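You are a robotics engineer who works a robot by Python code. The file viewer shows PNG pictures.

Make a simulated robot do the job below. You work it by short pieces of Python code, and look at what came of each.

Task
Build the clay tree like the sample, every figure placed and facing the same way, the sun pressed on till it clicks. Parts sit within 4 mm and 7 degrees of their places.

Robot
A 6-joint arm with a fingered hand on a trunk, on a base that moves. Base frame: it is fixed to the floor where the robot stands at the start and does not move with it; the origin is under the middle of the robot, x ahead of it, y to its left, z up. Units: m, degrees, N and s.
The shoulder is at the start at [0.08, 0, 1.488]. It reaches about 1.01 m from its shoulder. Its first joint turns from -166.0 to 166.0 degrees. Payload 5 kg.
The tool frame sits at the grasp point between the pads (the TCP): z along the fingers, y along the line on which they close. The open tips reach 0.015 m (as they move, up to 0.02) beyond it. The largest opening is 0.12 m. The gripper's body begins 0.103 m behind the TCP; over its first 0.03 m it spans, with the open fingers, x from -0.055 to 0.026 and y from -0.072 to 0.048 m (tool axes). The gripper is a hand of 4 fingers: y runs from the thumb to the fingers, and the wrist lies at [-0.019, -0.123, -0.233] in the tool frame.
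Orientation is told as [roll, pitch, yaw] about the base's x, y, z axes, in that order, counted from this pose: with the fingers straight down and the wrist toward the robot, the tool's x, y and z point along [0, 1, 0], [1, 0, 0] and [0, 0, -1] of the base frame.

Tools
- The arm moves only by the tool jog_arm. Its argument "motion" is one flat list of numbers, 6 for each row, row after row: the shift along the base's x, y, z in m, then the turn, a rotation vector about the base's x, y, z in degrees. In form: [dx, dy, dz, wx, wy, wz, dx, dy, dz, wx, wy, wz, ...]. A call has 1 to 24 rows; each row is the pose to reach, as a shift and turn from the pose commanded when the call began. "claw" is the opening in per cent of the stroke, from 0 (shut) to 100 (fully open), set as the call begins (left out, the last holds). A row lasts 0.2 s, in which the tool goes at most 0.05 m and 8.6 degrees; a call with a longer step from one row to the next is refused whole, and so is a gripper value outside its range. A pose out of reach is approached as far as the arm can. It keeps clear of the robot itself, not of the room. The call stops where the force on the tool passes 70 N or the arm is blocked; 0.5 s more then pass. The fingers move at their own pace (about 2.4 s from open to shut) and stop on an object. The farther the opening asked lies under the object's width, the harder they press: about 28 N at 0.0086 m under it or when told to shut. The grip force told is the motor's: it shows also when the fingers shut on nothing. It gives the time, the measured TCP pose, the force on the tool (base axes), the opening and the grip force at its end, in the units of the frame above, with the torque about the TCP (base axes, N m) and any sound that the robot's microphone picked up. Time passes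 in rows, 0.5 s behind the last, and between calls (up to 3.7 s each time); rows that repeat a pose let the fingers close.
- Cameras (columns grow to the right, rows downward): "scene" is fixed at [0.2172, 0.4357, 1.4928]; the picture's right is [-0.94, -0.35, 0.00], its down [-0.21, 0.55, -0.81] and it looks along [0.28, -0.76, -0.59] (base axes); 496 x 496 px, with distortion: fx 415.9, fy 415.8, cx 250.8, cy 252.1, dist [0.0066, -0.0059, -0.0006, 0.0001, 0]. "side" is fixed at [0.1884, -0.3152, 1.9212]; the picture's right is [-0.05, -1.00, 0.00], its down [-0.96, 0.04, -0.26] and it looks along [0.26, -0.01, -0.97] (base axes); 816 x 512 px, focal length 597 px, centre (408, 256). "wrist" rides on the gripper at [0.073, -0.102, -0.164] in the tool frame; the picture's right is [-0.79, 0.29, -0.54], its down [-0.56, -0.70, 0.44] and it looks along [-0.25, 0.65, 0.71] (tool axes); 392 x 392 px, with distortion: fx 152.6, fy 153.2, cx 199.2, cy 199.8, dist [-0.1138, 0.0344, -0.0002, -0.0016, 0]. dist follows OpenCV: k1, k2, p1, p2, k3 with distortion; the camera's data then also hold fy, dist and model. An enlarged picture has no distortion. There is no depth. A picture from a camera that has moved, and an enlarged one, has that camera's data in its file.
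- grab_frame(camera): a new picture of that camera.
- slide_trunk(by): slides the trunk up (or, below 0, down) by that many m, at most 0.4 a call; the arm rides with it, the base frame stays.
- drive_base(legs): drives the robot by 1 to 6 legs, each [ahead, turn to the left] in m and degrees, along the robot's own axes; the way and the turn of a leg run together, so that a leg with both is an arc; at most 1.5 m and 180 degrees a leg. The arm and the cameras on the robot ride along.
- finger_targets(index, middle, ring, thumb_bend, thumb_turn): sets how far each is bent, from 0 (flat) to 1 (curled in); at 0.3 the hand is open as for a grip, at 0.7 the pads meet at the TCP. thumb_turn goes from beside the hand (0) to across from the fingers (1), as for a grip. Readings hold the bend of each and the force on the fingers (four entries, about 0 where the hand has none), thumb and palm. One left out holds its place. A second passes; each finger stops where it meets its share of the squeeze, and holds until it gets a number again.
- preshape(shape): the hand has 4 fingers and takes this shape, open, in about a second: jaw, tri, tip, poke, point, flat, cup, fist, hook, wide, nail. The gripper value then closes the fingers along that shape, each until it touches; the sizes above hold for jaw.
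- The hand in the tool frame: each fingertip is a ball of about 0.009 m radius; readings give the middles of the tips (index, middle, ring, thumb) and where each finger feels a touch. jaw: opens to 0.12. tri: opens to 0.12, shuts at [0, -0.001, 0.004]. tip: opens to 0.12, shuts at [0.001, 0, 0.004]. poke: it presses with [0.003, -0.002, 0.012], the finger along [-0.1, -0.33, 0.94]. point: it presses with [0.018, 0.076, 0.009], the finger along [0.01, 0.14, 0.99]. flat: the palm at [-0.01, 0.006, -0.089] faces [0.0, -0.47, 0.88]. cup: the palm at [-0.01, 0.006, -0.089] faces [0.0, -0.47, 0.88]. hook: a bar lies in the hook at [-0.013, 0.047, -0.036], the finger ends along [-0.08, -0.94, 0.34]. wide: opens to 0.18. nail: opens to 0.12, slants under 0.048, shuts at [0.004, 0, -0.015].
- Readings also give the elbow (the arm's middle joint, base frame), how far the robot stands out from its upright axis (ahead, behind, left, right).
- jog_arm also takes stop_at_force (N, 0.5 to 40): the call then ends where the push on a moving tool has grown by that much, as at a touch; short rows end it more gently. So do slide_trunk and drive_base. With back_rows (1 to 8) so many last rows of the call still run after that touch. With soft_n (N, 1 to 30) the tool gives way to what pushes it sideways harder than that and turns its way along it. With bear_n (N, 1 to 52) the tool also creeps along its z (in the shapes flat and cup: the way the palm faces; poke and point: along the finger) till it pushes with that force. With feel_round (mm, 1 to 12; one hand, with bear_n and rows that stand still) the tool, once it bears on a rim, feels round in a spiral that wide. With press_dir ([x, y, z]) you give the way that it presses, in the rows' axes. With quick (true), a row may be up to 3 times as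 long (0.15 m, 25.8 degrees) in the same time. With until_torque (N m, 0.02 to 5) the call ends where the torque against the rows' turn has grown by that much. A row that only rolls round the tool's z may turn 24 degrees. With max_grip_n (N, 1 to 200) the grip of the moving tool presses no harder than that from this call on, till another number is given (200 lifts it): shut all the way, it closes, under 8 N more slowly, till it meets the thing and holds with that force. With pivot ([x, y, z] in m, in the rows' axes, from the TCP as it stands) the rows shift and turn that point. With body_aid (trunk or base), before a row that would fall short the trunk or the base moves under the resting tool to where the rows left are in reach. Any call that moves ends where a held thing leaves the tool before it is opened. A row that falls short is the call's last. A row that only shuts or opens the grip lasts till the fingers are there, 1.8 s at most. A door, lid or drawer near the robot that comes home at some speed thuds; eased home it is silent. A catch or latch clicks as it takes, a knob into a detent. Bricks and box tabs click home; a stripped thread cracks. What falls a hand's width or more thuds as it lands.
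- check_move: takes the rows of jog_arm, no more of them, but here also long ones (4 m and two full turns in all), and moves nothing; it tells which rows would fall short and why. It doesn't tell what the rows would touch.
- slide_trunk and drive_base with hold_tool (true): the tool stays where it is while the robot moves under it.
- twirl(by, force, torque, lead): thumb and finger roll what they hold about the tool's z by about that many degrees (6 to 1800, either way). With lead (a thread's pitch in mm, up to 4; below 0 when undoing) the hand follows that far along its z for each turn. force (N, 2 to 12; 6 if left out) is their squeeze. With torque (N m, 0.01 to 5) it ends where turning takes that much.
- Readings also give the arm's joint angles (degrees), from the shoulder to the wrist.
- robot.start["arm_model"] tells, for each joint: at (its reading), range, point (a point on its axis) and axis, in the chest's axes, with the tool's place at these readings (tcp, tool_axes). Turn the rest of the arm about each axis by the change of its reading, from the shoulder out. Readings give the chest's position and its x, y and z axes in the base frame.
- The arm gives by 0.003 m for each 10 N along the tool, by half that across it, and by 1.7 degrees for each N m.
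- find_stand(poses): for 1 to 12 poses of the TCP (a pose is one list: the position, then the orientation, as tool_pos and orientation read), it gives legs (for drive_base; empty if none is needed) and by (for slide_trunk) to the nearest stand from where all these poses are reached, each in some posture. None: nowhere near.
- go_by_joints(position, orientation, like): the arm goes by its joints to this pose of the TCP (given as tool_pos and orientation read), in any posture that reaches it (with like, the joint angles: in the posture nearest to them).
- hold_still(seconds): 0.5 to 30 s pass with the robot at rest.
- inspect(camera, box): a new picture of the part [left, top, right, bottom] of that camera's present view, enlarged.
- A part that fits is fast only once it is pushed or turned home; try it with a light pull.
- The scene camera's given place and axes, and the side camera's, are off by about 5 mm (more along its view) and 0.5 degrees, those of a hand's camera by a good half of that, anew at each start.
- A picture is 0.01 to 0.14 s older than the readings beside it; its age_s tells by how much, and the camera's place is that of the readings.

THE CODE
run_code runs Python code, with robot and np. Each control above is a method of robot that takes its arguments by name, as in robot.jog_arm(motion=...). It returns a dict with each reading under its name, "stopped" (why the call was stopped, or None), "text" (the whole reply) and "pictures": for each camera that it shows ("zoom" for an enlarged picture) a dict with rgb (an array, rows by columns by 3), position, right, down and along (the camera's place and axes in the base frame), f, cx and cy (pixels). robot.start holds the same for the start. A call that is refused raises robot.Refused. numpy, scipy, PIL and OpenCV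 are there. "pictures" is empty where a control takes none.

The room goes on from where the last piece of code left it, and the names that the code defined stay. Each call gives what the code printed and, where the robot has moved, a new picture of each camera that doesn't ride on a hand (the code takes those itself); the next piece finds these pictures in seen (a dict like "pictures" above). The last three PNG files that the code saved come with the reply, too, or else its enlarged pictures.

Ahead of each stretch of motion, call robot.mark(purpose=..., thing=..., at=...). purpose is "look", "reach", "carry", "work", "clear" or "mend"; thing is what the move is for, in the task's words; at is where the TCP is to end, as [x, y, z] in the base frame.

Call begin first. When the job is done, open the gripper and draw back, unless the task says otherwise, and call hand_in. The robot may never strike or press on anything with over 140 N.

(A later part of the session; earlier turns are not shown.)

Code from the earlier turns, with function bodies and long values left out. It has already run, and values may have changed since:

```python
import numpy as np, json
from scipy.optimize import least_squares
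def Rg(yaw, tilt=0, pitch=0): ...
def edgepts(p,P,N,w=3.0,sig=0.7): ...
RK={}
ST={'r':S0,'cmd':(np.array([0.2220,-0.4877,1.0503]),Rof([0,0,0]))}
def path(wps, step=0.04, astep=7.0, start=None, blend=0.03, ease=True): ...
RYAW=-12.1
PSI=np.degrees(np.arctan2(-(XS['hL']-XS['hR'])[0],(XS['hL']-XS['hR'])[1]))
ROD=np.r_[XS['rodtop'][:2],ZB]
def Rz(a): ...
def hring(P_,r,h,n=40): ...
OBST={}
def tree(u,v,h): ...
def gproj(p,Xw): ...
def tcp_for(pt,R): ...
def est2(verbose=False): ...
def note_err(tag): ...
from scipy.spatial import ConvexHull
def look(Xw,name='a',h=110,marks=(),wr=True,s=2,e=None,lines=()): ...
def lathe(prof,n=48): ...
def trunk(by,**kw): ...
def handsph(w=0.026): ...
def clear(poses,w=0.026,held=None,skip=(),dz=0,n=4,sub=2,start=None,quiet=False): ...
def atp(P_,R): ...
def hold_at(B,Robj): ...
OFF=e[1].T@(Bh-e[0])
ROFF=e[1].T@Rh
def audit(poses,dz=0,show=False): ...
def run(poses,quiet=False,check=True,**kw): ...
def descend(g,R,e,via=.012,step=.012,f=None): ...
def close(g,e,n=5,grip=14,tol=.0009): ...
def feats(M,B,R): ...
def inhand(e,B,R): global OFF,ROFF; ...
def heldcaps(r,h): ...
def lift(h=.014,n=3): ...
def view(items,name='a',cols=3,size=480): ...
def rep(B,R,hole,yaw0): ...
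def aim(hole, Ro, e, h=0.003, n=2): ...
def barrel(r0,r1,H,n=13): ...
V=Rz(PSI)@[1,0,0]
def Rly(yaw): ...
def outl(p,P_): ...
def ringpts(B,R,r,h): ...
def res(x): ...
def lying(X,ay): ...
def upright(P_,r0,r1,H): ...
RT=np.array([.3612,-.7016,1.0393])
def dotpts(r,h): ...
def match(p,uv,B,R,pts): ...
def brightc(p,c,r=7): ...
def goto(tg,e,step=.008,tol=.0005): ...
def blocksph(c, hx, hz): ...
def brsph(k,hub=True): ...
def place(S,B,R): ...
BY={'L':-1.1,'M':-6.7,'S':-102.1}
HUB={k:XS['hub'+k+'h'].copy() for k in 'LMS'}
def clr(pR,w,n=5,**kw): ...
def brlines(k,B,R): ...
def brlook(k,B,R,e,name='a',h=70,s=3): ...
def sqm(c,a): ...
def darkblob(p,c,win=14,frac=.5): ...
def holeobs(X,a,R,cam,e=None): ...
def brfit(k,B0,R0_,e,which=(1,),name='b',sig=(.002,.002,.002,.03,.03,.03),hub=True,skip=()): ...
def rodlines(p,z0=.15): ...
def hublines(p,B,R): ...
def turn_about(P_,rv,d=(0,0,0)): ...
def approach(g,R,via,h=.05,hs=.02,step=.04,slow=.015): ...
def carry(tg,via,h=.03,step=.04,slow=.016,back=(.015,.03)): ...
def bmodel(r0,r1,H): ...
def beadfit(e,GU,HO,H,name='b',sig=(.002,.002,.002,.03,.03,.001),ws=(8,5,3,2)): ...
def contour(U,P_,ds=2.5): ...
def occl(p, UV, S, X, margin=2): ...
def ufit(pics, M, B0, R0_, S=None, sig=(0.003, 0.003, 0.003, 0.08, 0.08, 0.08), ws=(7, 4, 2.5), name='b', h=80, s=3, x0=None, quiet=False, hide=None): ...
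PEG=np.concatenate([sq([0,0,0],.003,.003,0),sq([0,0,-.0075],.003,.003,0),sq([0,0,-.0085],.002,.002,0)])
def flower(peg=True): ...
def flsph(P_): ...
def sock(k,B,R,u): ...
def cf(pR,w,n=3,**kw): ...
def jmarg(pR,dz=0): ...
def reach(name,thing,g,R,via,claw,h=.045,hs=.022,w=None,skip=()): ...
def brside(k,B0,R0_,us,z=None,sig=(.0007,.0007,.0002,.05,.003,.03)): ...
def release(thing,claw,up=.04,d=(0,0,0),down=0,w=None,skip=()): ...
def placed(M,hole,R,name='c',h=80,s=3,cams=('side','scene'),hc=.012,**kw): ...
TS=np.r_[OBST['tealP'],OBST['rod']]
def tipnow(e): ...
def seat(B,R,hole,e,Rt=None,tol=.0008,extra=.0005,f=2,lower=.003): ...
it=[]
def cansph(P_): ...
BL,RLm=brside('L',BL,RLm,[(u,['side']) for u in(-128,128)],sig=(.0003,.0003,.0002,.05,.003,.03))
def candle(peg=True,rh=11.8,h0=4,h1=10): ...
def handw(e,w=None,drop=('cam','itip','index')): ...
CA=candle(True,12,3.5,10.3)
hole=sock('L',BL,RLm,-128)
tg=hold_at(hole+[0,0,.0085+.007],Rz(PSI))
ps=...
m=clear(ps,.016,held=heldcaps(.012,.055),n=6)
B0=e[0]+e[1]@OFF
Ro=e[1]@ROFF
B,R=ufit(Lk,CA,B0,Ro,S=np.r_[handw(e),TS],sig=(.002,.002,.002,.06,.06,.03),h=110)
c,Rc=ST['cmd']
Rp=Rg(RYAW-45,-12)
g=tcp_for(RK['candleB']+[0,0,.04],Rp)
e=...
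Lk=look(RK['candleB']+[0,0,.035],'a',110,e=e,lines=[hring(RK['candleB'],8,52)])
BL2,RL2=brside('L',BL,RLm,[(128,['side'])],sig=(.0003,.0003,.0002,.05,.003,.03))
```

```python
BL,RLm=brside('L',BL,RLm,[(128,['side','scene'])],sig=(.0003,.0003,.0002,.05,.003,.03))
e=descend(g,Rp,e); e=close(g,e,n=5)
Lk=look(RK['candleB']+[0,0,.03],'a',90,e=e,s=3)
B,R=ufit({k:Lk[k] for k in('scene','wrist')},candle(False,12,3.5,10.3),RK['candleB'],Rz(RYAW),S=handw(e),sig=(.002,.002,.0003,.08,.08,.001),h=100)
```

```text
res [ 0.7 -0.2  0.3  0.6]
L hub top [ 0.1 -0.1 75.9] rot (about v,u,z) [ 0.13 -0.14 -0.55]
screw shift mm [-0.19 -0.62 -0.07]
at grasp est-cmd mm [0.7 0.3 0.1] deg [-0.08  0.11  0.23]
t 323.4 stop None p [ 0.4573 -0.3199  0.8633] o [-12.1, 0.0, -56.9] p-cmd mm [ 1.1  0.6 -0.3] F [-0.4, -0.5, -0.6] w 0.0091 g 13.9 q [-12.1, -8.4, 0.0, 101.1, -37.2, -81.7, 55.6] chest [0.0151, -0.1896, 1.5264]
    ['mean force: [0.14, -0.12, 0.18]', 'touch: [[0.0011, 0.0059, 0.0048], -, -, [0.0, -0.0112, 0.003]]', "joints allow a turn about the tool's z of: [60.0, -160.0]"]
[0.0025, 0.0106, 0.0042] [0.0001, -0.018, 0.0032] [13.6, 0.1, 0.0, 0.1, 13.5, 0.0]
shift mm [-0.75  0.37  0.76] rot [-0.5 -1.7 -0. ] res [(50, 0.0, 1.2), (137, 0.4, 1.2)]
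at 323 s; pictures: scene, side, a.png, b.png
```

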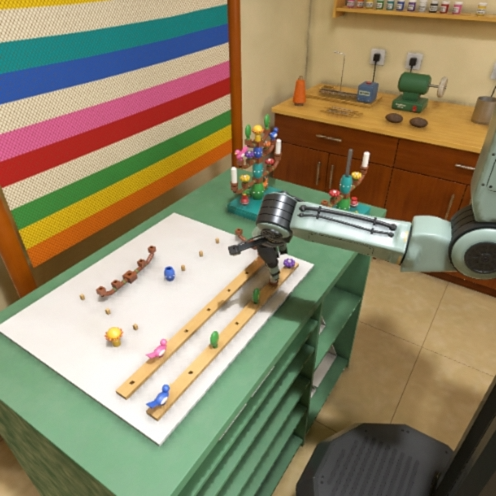

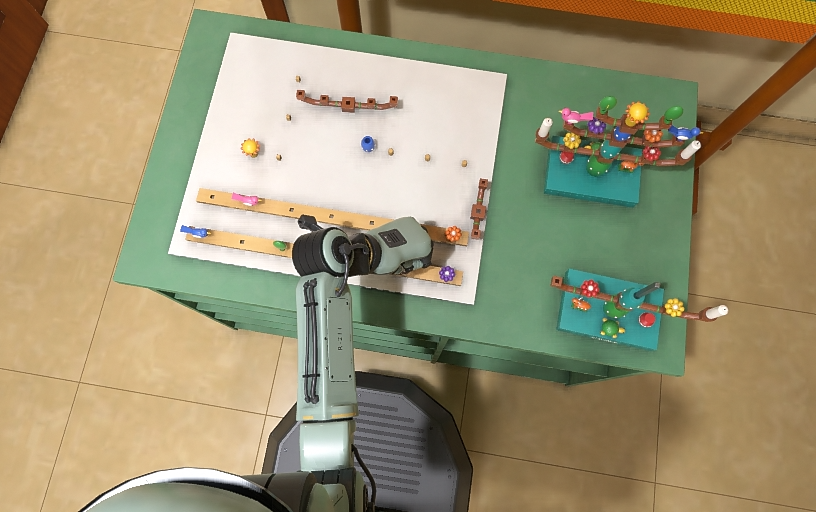

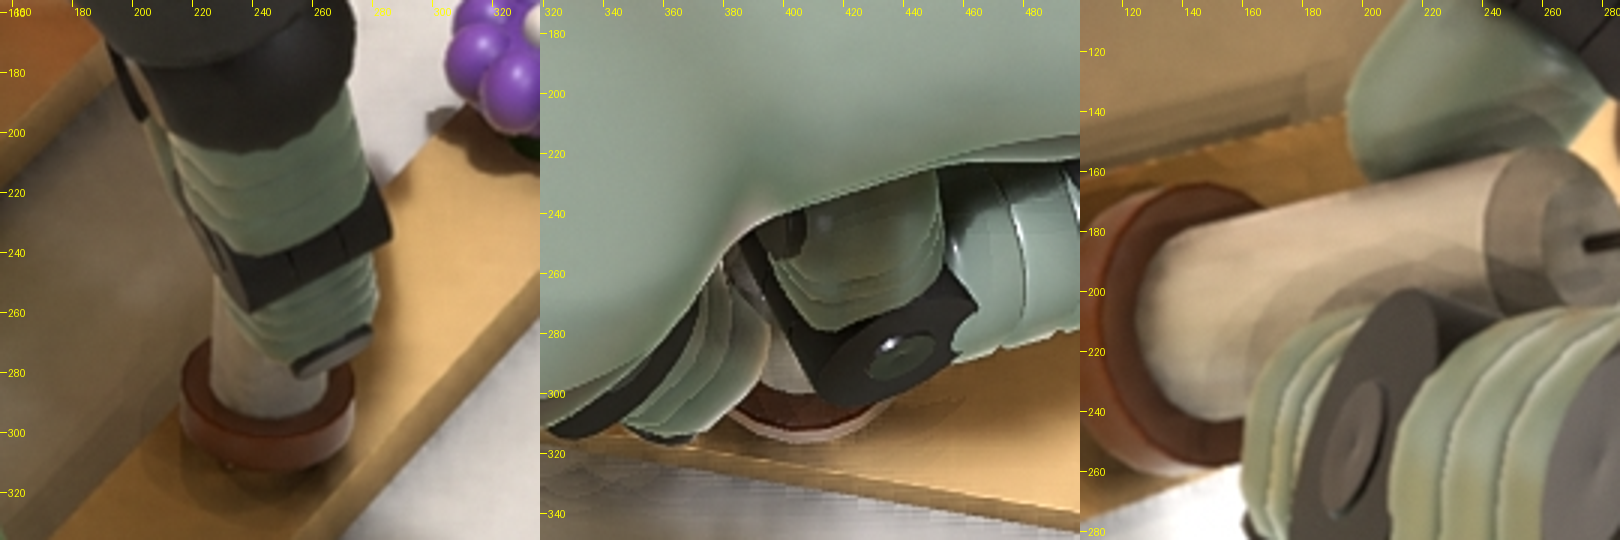

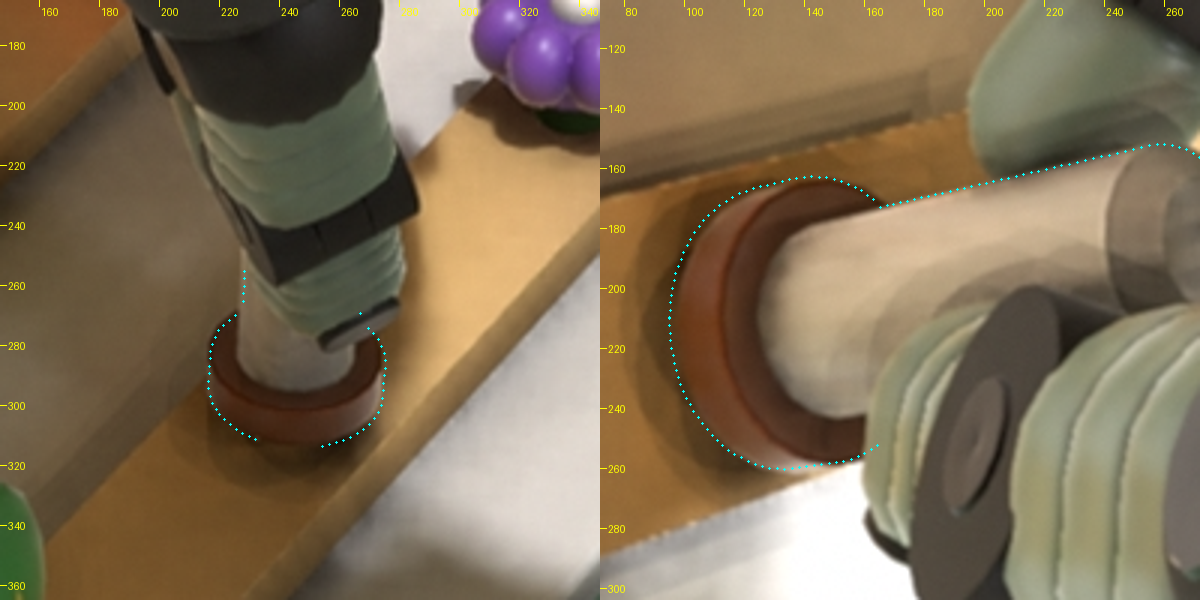

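```python
def candle(peg=True,rh=12,h0=4,h1=10,ht=52,hc=56,rs=8):
    M=[(lathe([(rs,10),(rs,ht),(5.2,hc)],40),False),(lathe([(rh-.6,h0),(rh,h0+.6),(rh,h1-.6),(rh-.6,h1)],40),False),(lathe([(6,0),(9.5,h0)],24),False,[]),(lathe([(.6,hc),(.6,hc+6)],8),False,[])]
    return M+([(PEG,False,['scene'],1.5)] if peg else [])
def modelcal(fn,x0,obs,step=.3,its=(4,2.5,2)):
    x=np.array(x0,float)
    for ww in its:
        D=[]; M=fn(x)
        for cam,p,B_,R_ in obs:
            Us=[gproj(p,B_+m[0]@R_.T) for m in M]; Hs=[ConvexHull(u).equations for u in Us]
            for j,m in enumerate(M):
                if len(m)>2 and m[2] is not None and cam not in m[2]: continue
                Q,N,UV=contour(Us[j],m[0]); ok=np.ones(len(Q),bool)
                if not m[1]:
                    for l,Hh in enumerate(Hs):
                        if l!=j: ok&=(UV@Hh[:,:2].T+Hh[:,2]).max(1)>1.5
                if ok.sum()>2: E,_=edgepts(p,UV[ok],N[ok],ww); D.append((p,B_,R_,j,N[ok],E))
        def f(x):
            M=fn(x); return np.concatenate([(gproj(p,B_+M[j][0]@R_.T)@N.T).max(0)-(E*N).sum(1) for p,B_,R_,j,N,E in D]+[(x-x0)*.5])
        x=least_squares(f,x,loss='cauchy',f_scale=.6,diff_step=None,x_scale=1).x
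    print('params',x.round(2),'median res',np.median(abs(f(x))).round(2)); return x
xc=modelcal(lambda x:candle(False,*x),[12,4,10,52.5,56.5,8],[('side',it[0][0],RK['candleA'],np.eye(3)),('scene',it[1][0],RK['candleA'],np.eye(3)),('side',it[2][0],RK['candleB'],np.eye(3)),('scene',it[3][0],RK['candleB'],np.eye(3))])
CA=candle(True,*xc)
B,R=ufit({k:Lk[k] for k in('scene','wrist')},CA[:-1],RK['candleB'],Rz(RYAW),S=handw(e),sig=(.002,.002,.0003,.08,.08,.001),name=None)
inhand(e,B,R); del OBST['candleB']; hole=sock('L',BL,RLm,128); OBST['LP']=place(brsph('L'),BL,RLm)
robot.mark(purpose='carry',thing='candle',at=list(map(float,hole+[0,0,.044])))
lift(.014,3); c,Rc=ST['cmd']
tg=hold_at(hole+[0,0,.0085+.007],Rz(PSI))
ps=carry(tg,[(c+[.005,-.01,.06],Rc),(np.array([.45,-.46,1.01]),tg[1])],h=.03,back=(.012,.025))
m=clear(ps,.016,held=heldcaps(.012,.055),n=6); assert audit(ps) and m>.003
run(ps); e=note_err('candle over socket')
B0=e[0]+e[1]@OFF; Ro=e[1]@ROFF
Lk=look(B0+[0,0,.015],'a',110,e=e,s=2,marks=[hole])
B,R=ufit({k:Lk[k] for k in('scene','wrist')},CA,B0,Ro,S=handw(e),sig=(.002,.002,.002,.06,.06,.03),h=110); rep(B,R,hole,PSI)
```

```text
params [11.83  0.78 11.84 52.72 55.85  7.94] median res 0.41
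shift mm [-0.82  1.18  0.21] rot [ 0.7 -1.5 -0. ] res [(63, -0.8, 1.3), (143, 0.1, 0.8)]
grip 14.0 0.0091 [13.4, 0.1, 0.0, 0.0, 13.4, 0.0]
clearance [('held-LP', 6, 10), ('held-rack2', 24, 0), ('held-mat', 34, 0), ('held-redP', 37, 10), ('held-table', 43, 0), ('itip-LP', 46, 10)]
rows 12 margin 8.3 at 0 qmin [-11.  -8. 109. -36. -92.  10.] qmax [ 31.   2. 119. -22. -81.  49.] maxstep 6.0
t 327.1 stop None p [ 0.3962 -0.5798  0.9896] o [-13.7, 0.1, -59.6] p-cmd mm [-3.2 -0.3 -0.5] F [-0.4, -0.8, -0.3] w 0.0079 g 14.2 q [31.3, 0.4, 0.0, 113.4, -21.2, -80.7, 9.8] chest [0.015, -0.19, 1.5264]
    ['touch: [[0.0018, 0.005, 0.0046], -, -, [-0.0006, -0.0093, 0.0027]]', "joints allow a turn about the tool's z of: [80.0, -100.0]"]
screw shift mm [ 0.31 -0.61  0.27]
candle over socket est-cmd mm [-2.6 -0.1  0.1] deg [-0.04 -0.09  0.25]
shift mm [-0.62 -0.73  3.63] rot [-4.2  2.8  0. ] res [(74, -0.1, 0.8), (136, 0.1, 0.5)]
tip-hole mm [-3.5 -1.5 10.8] rot err [-4.3  2.7  0.2]
at 327 s; pictures: scene, side, a.png, b.png
```

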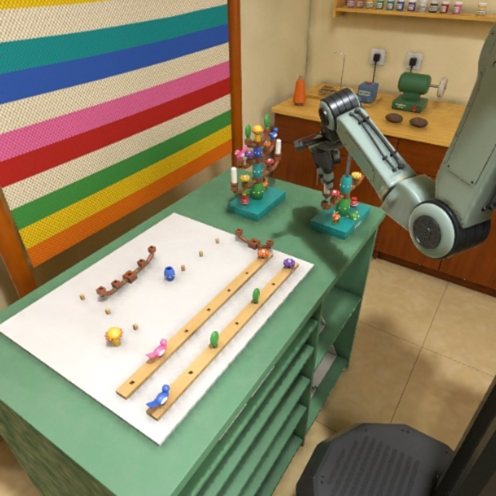

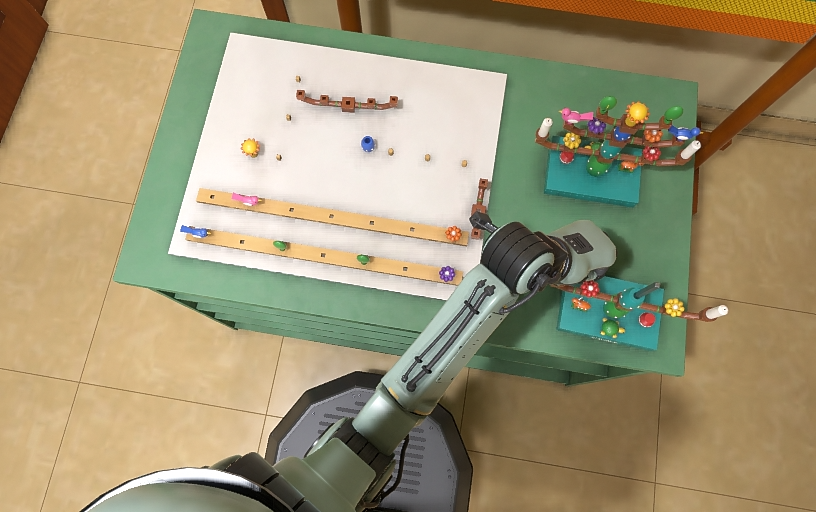

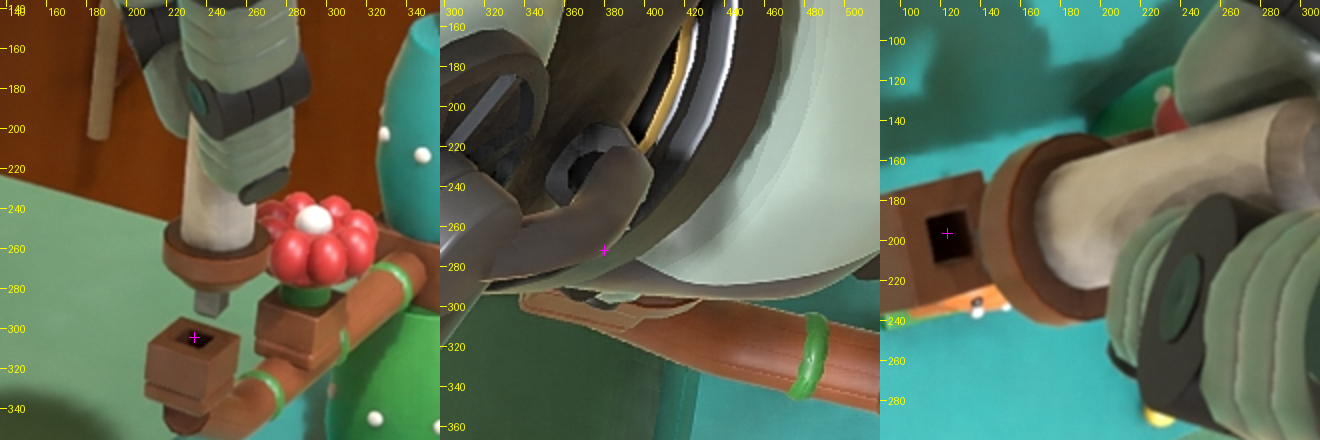

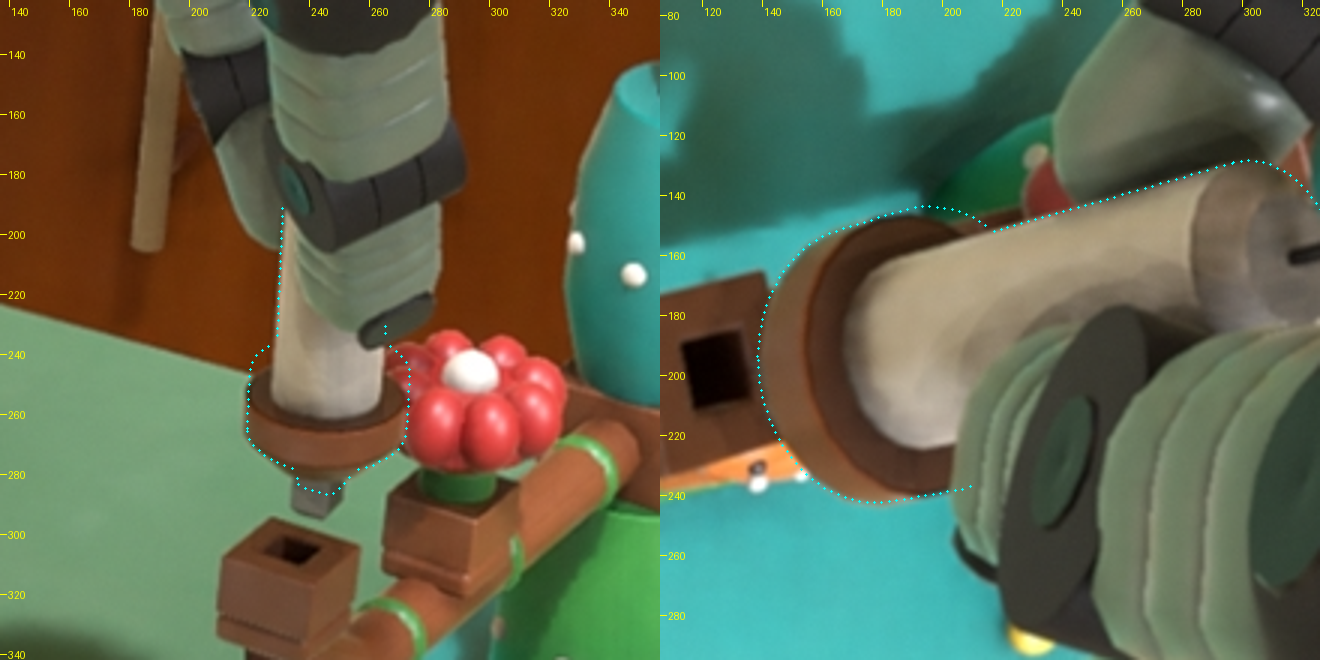

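```python
for h0,h1 in((5,11.5),(4.5,11),(5.5,12)):
    CA=candle(True,11.9,h0,h1,52.8,56.5,8)
    B,R=ufit({k:Lk[k] for k in('scene','wrist')},CA,B0,Ro,S=handw(e),sig=(.002,.002,.001,.06,.06,.03),h=110,name='b%d'%(h0*10),x0=[-.001,0,0,-.03,.02,0]); rep(B,R,hole,PSI)
```

```text
shift mm [-0.31  0.25  0.1 ] rot [0.1 1.5 0.2] res [(68, -0.5, 0.6), (124, 0.4, 0.6)]
tip-hole mm [-3.   0.1  7.2] rot err [0.1 1.5 0.4]
shift mm [-0.3   0.04  0.38] rot [-0.4  1.6  0.2] res [(71, -0.5, 0.6), (124, 0.5, 0.7)]
tip-hole mm [-3.  -0.2  7.5] rot err [-0.4  1.5  0.4]
shift mm [-0.3   0.52  0.12] rot [0.3 1.6 0.3] res [(68, -0.5, 0.6), (123, 0.2, 0.4)]
tip-hole mm [-3.   0.4  7.2] rot err [0.3 1.5 0.6]
at 327 s; pictures: b50.png, b45.png, b55.png
```

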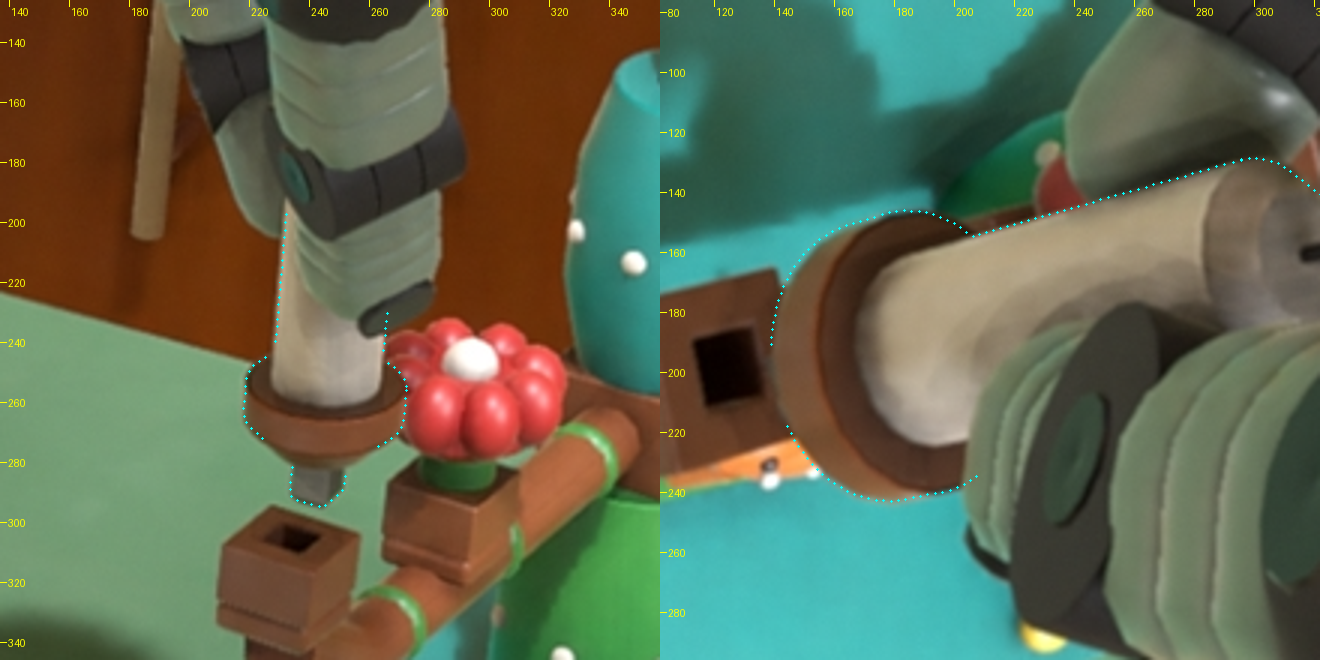

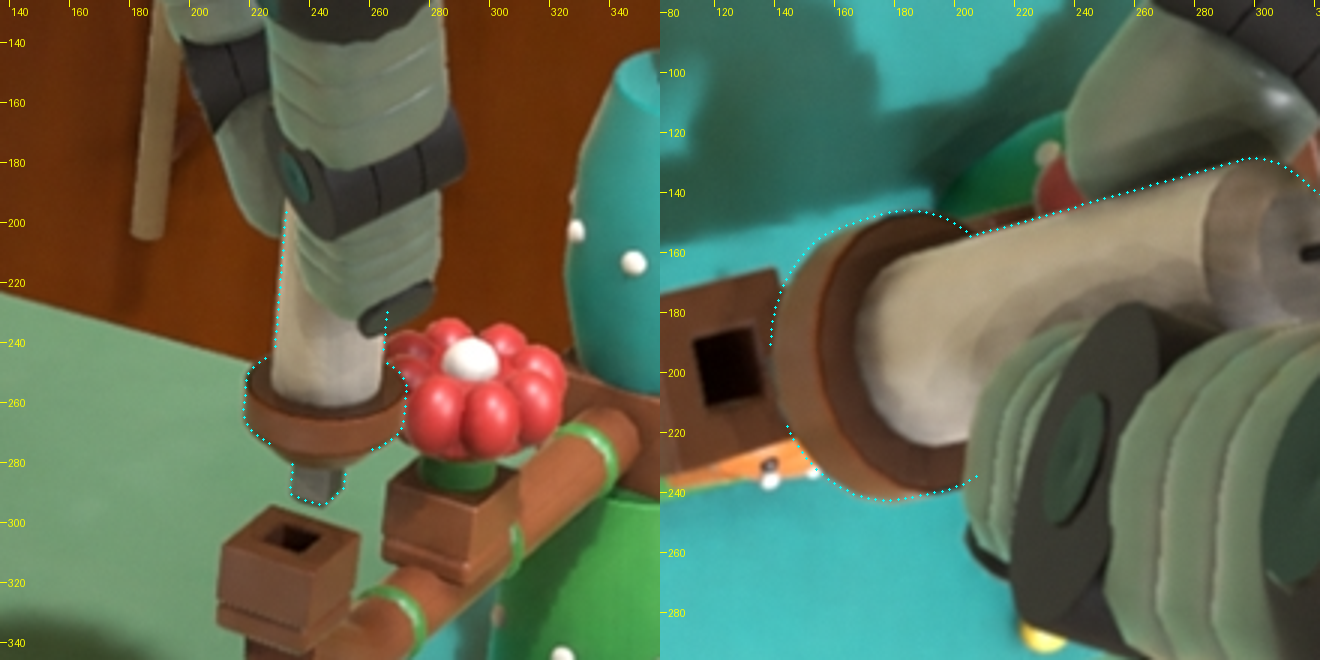

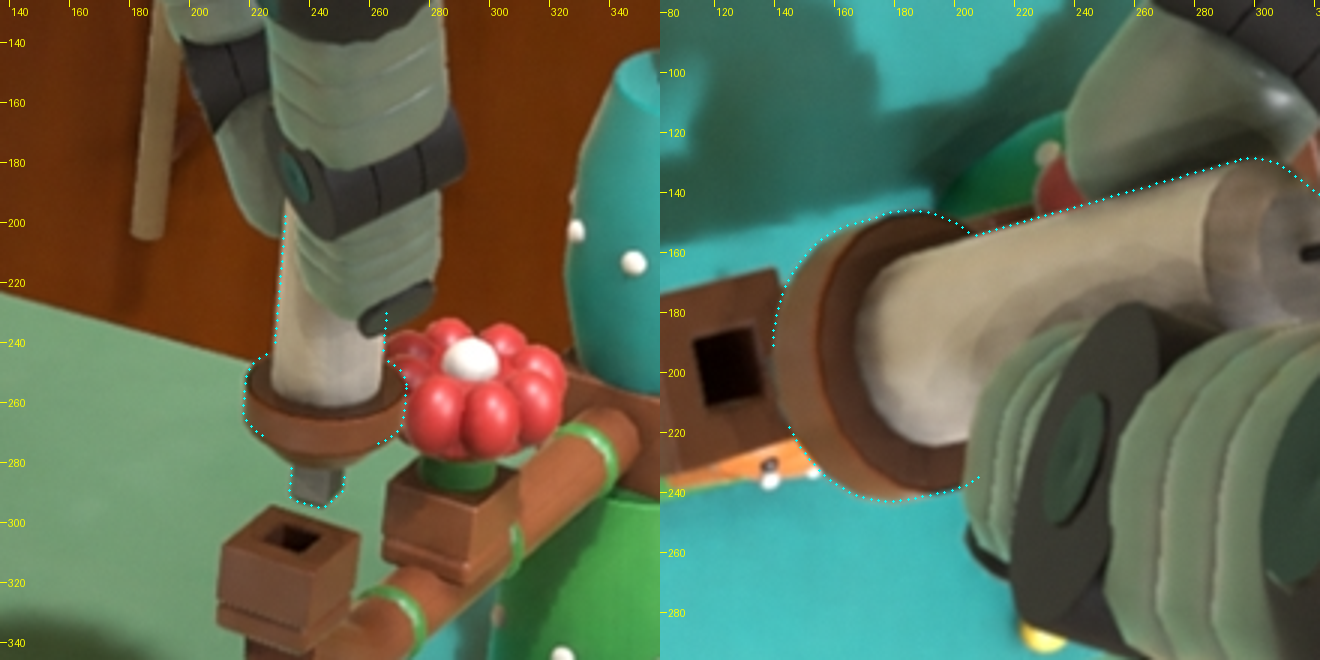

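```python
e=seat(B,R,hole-V*.0005,e,tol=.001,extra=.0005,f=3.5)
Lk=look(hole+[0,0,.01],'a',90,e=e,s=3,marks=[hole])
def candA(Bq,Rq):
    B_,R_=placed(CA[:-1],sock('L',Bq,Rq,-128),Rq,hc=.025,h=110,s=2); print('  far candle in tree frame',(Rz(-PSI)@(B_-ROD)*1e3).round(1))
candA(BL,RLm)
```

```text
after trim tip-hole [1.  0.7 5.3]
  after trim tip-hole [1.  0.4 5.4]
  after trim tip-hole [ 0.3 -0.3  4.3]
t 330.1 stop None p [ 0.3997 -0.5801  0.9733] o [-13.6, -0.1, -59.7] p-cmd mm [ 0.4 -0.3 -1.8] F [-0.1, 0.6, 0.5] w 0.0092 g 14.0 q [31.1, 0.5, 0.0, 112.6, -21.4, -80.0, 10.2] chest [0.0153, -0.1909, 1.5132]
    ['touch: [[0.0018, 0.0051, 0.0059], -, -, [0.0015, -0.0094, 0.0029]]']
base-hole [ 0.6 -0.6 -0.2]
  placed: vs socket mm [ 0.6 -0.4 -2.4] rot vs tree [0.8 0.5 0.8]
  far candle in tree frame [  -0.5 -128.6   97.3]
at 330 s; pictures: scene, side, a.png, c.png
```

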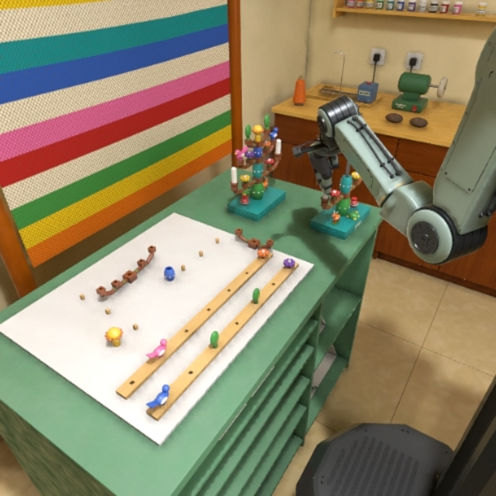

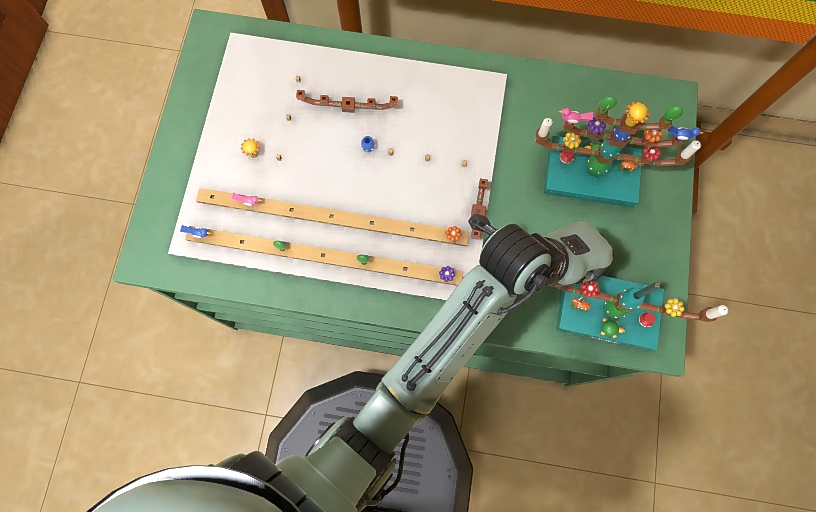

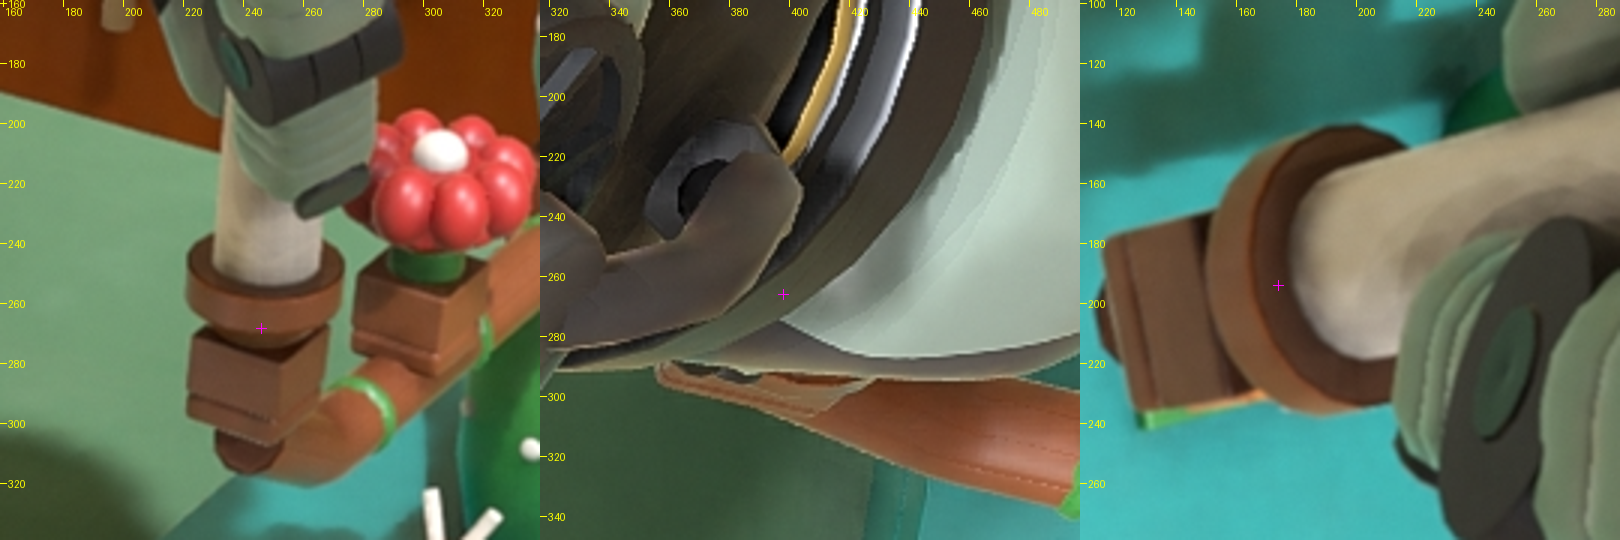

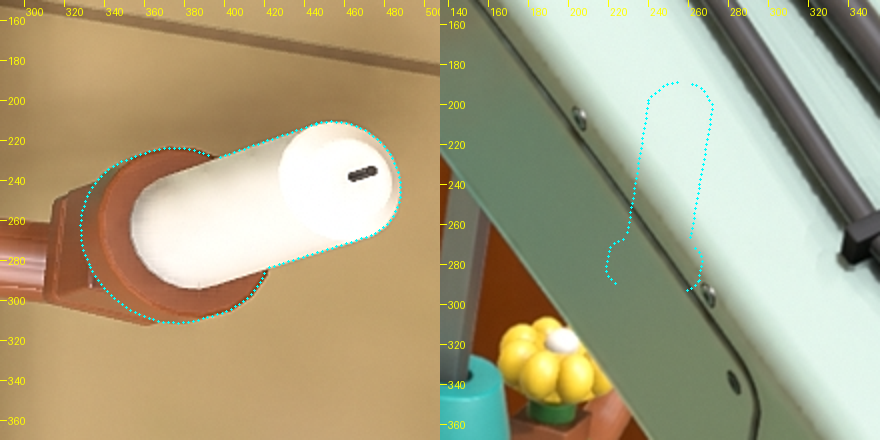

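```python
OBST['candleBP']=cansph(hole)
release('candle',31,up=.048); c,Rc=ST['cmd']
RM=Rg(BY['M'],17.5); gM=tcp_for(HUB['M']-[0,0,.005],RM); DN=.06
print(cf((gM,RM),.045,5,dz=-DN,skip=('table',)),jmarg((gM,RM),-DN))
ps=path([(c+[.04,.05,.005],Rg(-52,-8)),(np.array([.62,-.34,.97]),Rg(-25,8)),(gM+[-.06,-.02,DN+.02],RM)],step=.04,ease=True)[:-1]
ps+=path([(gM+[0,0,DN],RM)],start=ps[-1],step=.022,ease=True)
m=clear(ps,.045); assert audit(ps) and m>.005
robot.mark(purpose='reach',thing='medium branch',at=list(map(float,gM)))
run(ps,claw=39); e=note_err('above M')
Lk=look(HUB['M'],'a',140,e=e,s=2,lines=brlines('M',HUB['M'],Rz(BY['M'])))
for u in(128,-128):
    B_,R_=placed(CA[:-1],sock('L',BL,RLm,u),RLm,hc=.025,h=110,s=2,name='c%d'%(u>0)); print('  candle in tree frame',(Rz(-PSI)@(B_-ROD)*1e3).round(1))
```

```text
clearance [('ttip-candleBP', 7, 1), ('curl-candleBP', 11, 0), ('itip-candleBP', 12, 1), ('thumb-candleBP', 18, 0)]
itip-mat 4 ttip-mat 4 ttip-M 9 itip-M 10 curl-M 10 34
clearance [('itip-candleBP', 31, 0), ('ttip-candleBP', 32, 0), ('itip-M', 49, 17), ('ttip-M', 49, 17)]
rows 18 margin 17.4 at 2 qmin [ -3.   1.  46. -19. -88.  -6.] qmax [ 30.  34. 121.  22. -45.  10.] maxstep 9.0
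t 336.5 stop None p [ 0.8064 -0.2199  0.8868] o [17.4, 0.6, -6.8] p-cmd mm [-1.8 -1.   0.7] F [0.4, -0.5, 0.6] w 0.0463 g 0.1 q [-2.9, 33.5, 0.0, 47.6, 20.8, -45.5, -5.5] chest [0.0158, -0.1907, 1.5132]
    ["joints allow a turn about the tool's z of: [60.0, -30.0]"]
screw shift mm [-0.2   0.98 -0.08]
above M est-cmd mm [-2.1  0.7  0.6] deg [-0.08  0.56 -0.12]
  placed: vs socket mm [ 0.  -0.1 -0.6] rot vs tree [0.1 0.4 0.1]
  candle in tree frame [  1.3 127.7  99.6]
  placed: vs socket mm [-0.2  0.8  0.3] rot vs tree [ 0.6  0.5 -1.3]
  candle in tree frame [  -1.3 -127.3   99.9]
at 337 s; pictures: scene, side, a.png, c1.png, c0.png
```

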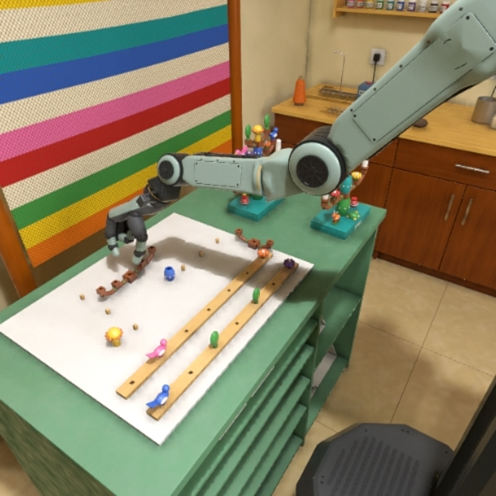

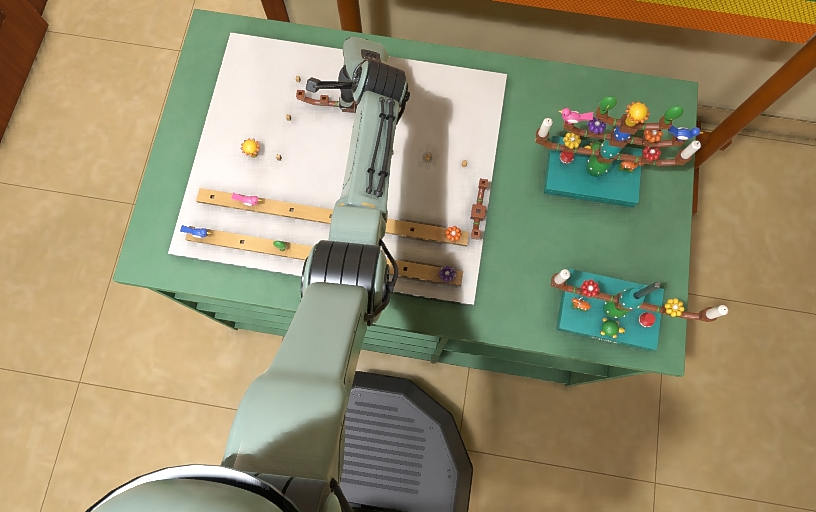

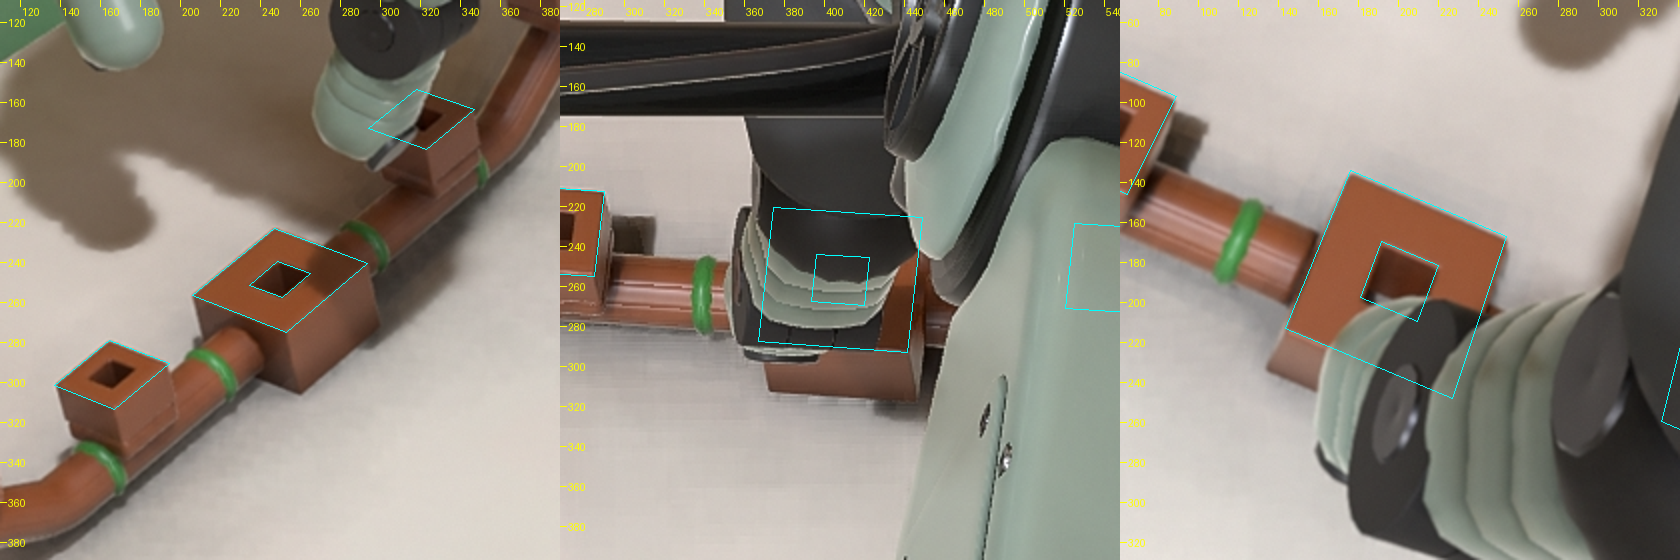

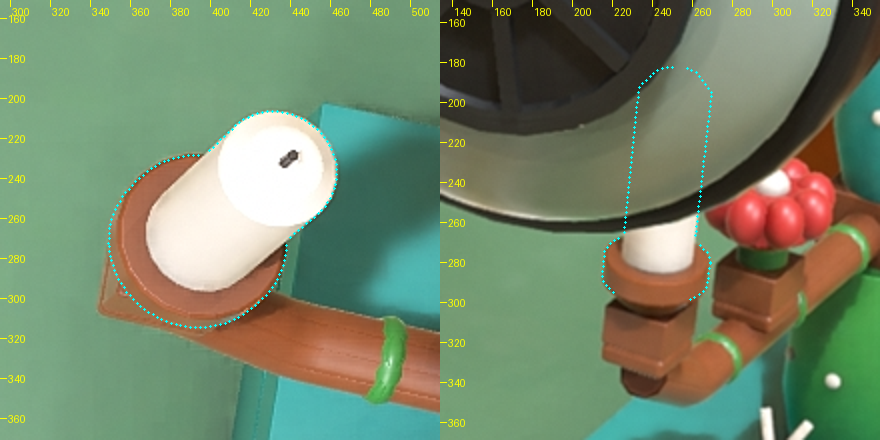

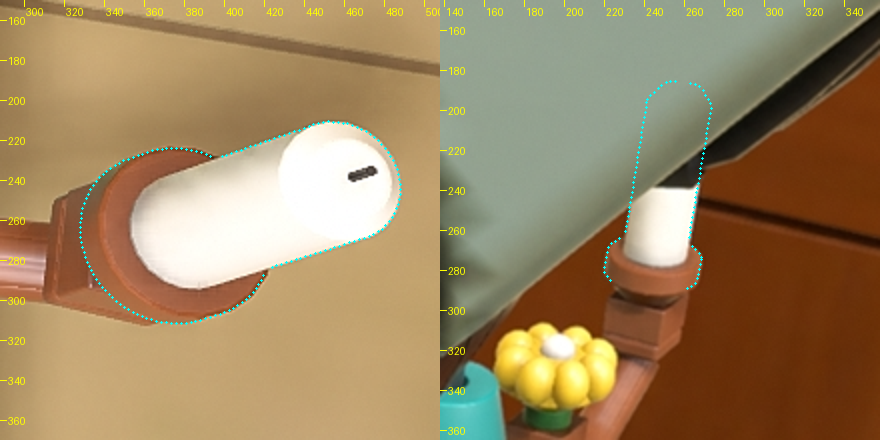

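```python
r=trunk(-(e[0][2]-gM[2]-.001)); e=note_err('at hub'); print('to grasp',((gM-e[0])*1e3).round(1))
e=close(gM,e,n=6)
B,R=brfit('M',HUB['M'],Rz(BY['M']+1),e,skip=(('side',0),('side',48)),sig=(.002,.002,.0005,.01,.02,.05))
```

```text
t 337.8 stop None p [ 0.805  -0.2198  0.8278] o [17.3, 0.5, -7.0] p-cmd mm [-3.2 -0.9  1.2] F [0.8, 0.5, -0.1] w 0.0463 g 0.1 q [-2.9, 33.2, 0.0, 48.4, 20.5, -45.8, -5.2] chest [0.0155, -0.1913, 1.4519]
screw shift mm [0.39 1.04 0.29]
at hub est-cmd mm [-2.6  0.4  1.5] deg [-0.19  0.43 -0.26]
to grasp [ 2.6 -0.4 -1.9]
t 339.5 stop None p [ 0.8076 -0.2191  0.8248] o [17.3, 0.5, -7.0] p-cmd mm [-3.   0.2 -0. ] F [0.3, 0.8, -0.4] w 0.0255 g 13.9 q [-2.9, 33.9, 0.0, 46.7, 20.8, -44.9, -5.6] chest [0.016, -0.1913, 1.4519]
    ['mean force: [0.22, -0.23, -0.29]', 'touch: [[0.0013, 0.0133, 0.0045], -, -, [0.0001, -0.014, 0.0027]]', "joints allow a turn about the tool's z of: [60.0, -20.0]"]
[0.0019, 0.0189, 0.0046] [-0.0003, -0.0212, 0.0035] [8.4, 0.1, 0.1, 0.1, 8.5, 0.1]
res [-0.3 -0.1 -0.8  0.   0.  -0.2  0.7  0.2 -0.1 -0. ]
hub bottom - rod mm [ 446.06  484.35 -230.05] rot (about v,u,z) [-0.07  0.04  9.06]
at 339 s; pictures: scene, side, b.png
```

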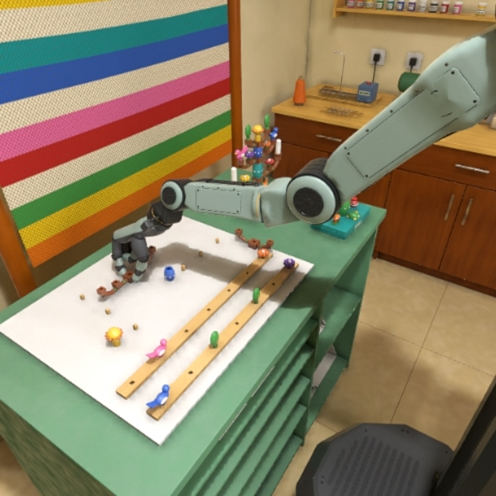

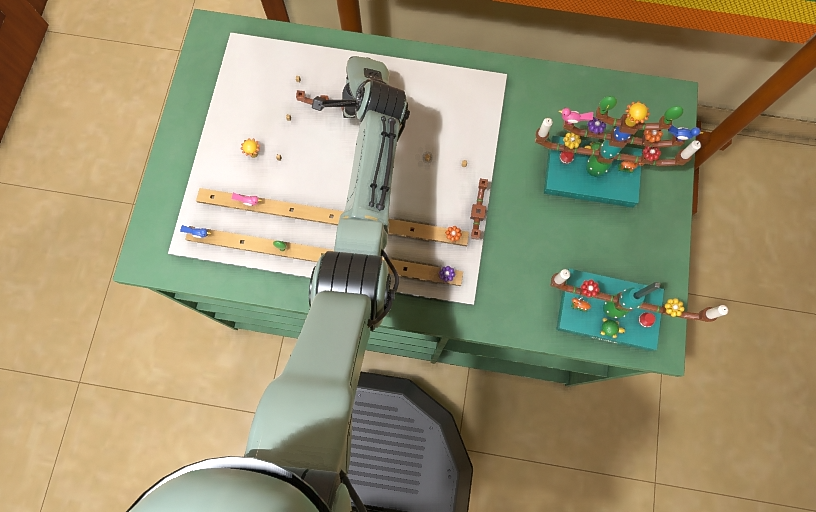

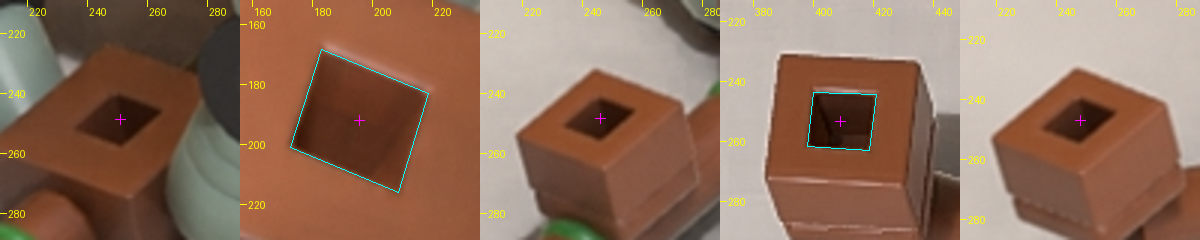

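```python
inhand(e,B,R); del OBST['M']
robot.mark(purpose='carry',thing='medium branch',at=list(map(float,tree(0,0,.143))))
r=trunk(.09); assert r['grasp_force']>12; c,Rc=ST['cmd']
held=place(brsph('M'),OFF,ROFF); tg=hold_at(RT+[0,0,.018+.008],Rz(PSI))
ps=carry(tg,[(c+[-.05,-.02,.05],Rc),(np.array([.53,-.43,1.085]),Rg(-12,17.5))],h=.028)
m=clear(ps,.026,held=held,n=4); assert audit(ps) and m>.004
run(ps); e=note_err('M over rod')
B,R=brfit('M',e[0]+e[1]@OFF,e[1]@ROFF,e)
```

```text
t 341.1 stop None p [ 0.8088 -0.2188  0.9146] o [17.3, 0.5, -7.0] p-cmd mm [ 0.8 -0.2 -0.6] F [-0.4, 0.6, -1.0] w 0.0242 g 13.7 q [-2.9, 34.0, 0.0, 46.7, 20.8, -45.0, -5.7] chest [0.0163, -0.1915, 1.5419]
    ['touch: [[0.0019, 0.0127, 0.0036], -, -, [0.0002, -0.0122, 0.0029]]']
clearance [('held-rod', 6, 21), ('itip-rod', 16, 21), ('ttip-rod', 17, 21), ('index-rod', 37, 21)]
rows 23 margin 10.9 at 17 qmin [  -1.    9.   62.   20. -104.  -44.] qmax [ 66.  29. 113.  41. -53.  -3.] maxstep 11.0
t 346.3 stop None p [ 0.3598 -0.7041  1.0655] o [17.3, 0.9, -16.0] p-cmd mm [-1.9 -1.   2.3] F [-0.1, 0.4, -2.1] w 0.0233 g 13.9 q [65.8, 28.8, 0.0, 81.1, 40.0, -100.9, -44.1] chest [0.0159, -0.1918, 1.543]
    ['touch: [[0.0019, 0.0134, 0.0041], -, -, [0.0009, -0.0126, 0.003]]', "joints allow a turn about the tool's z of: [110.0, -60.0]"]
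screw shift mm [ 1.01  0.44 -0.06]
M over rod est-cmd mm [-0.8 -0.9  2.7] deg [0.07 0.47 0.08]
res [ 0.2  0.4 -0.5 -0.1  0.1 -0.1 -0.2  0.3 -0.5 -0.2 -0.   0.2 -0.4 -0.2]
hub bottom - rod mm [-0.06 -0.66 10.14] rot (about v,u,z) [ 0.83  0.64 -0.6 ]
at 346 s; pictures: scene, side, b.png
```

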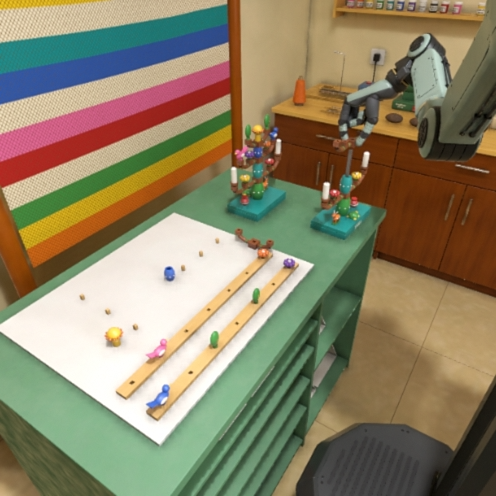

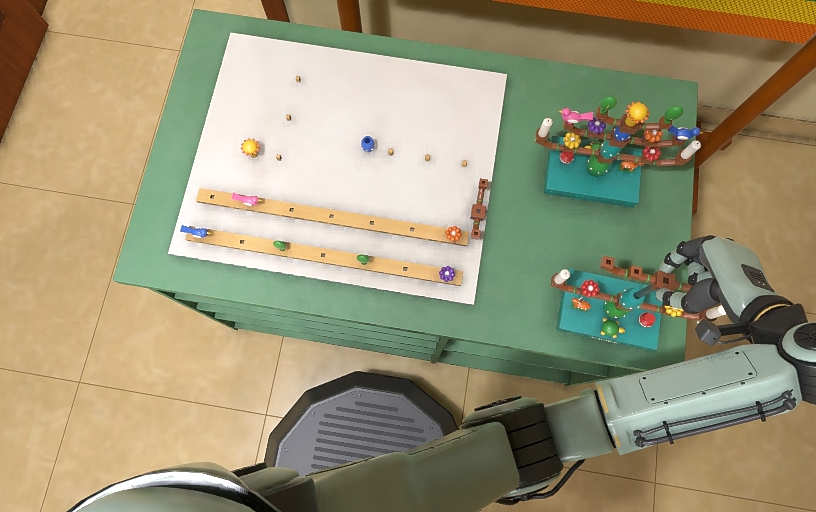

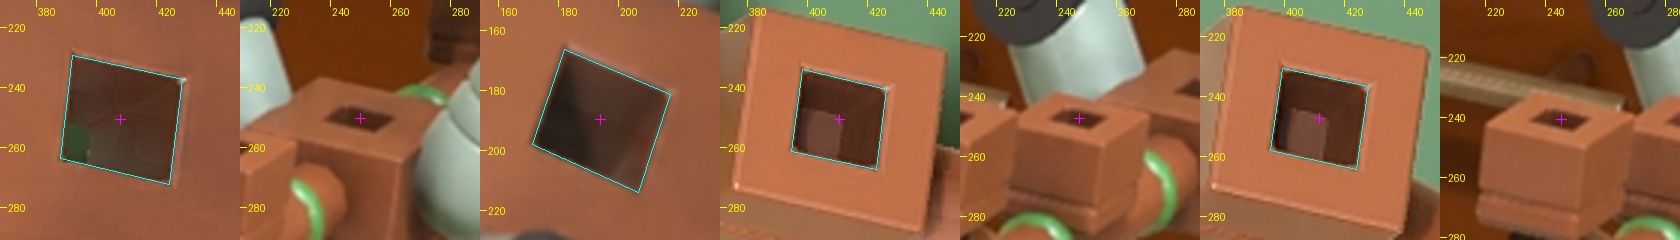

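```python
inhand(e,B,R); ST['cmd']=e
tg=hold_at(RT+[0,0.0001,.018+.0035],Rz(PSI)); run([tg,tg,tg],quiet=True,check=False); e=est2()
B,R=brfit('M',e[0]+e[1]@OFF,e[1]@ROFF,e)
```

```text
res [ 0.2  0.5 -0.5 -0.  -0.2 -0.4  0.   0.4 -0.8 -0.2  0.1  0.2 -0.3 -0.1]
hub bottom - rod mm [-0.2  -0.16  2.7 ] rot (about v,u,z) [ 0.06  0.07 -0.14]
at 347 s; pictures: scene, side, b.png
```

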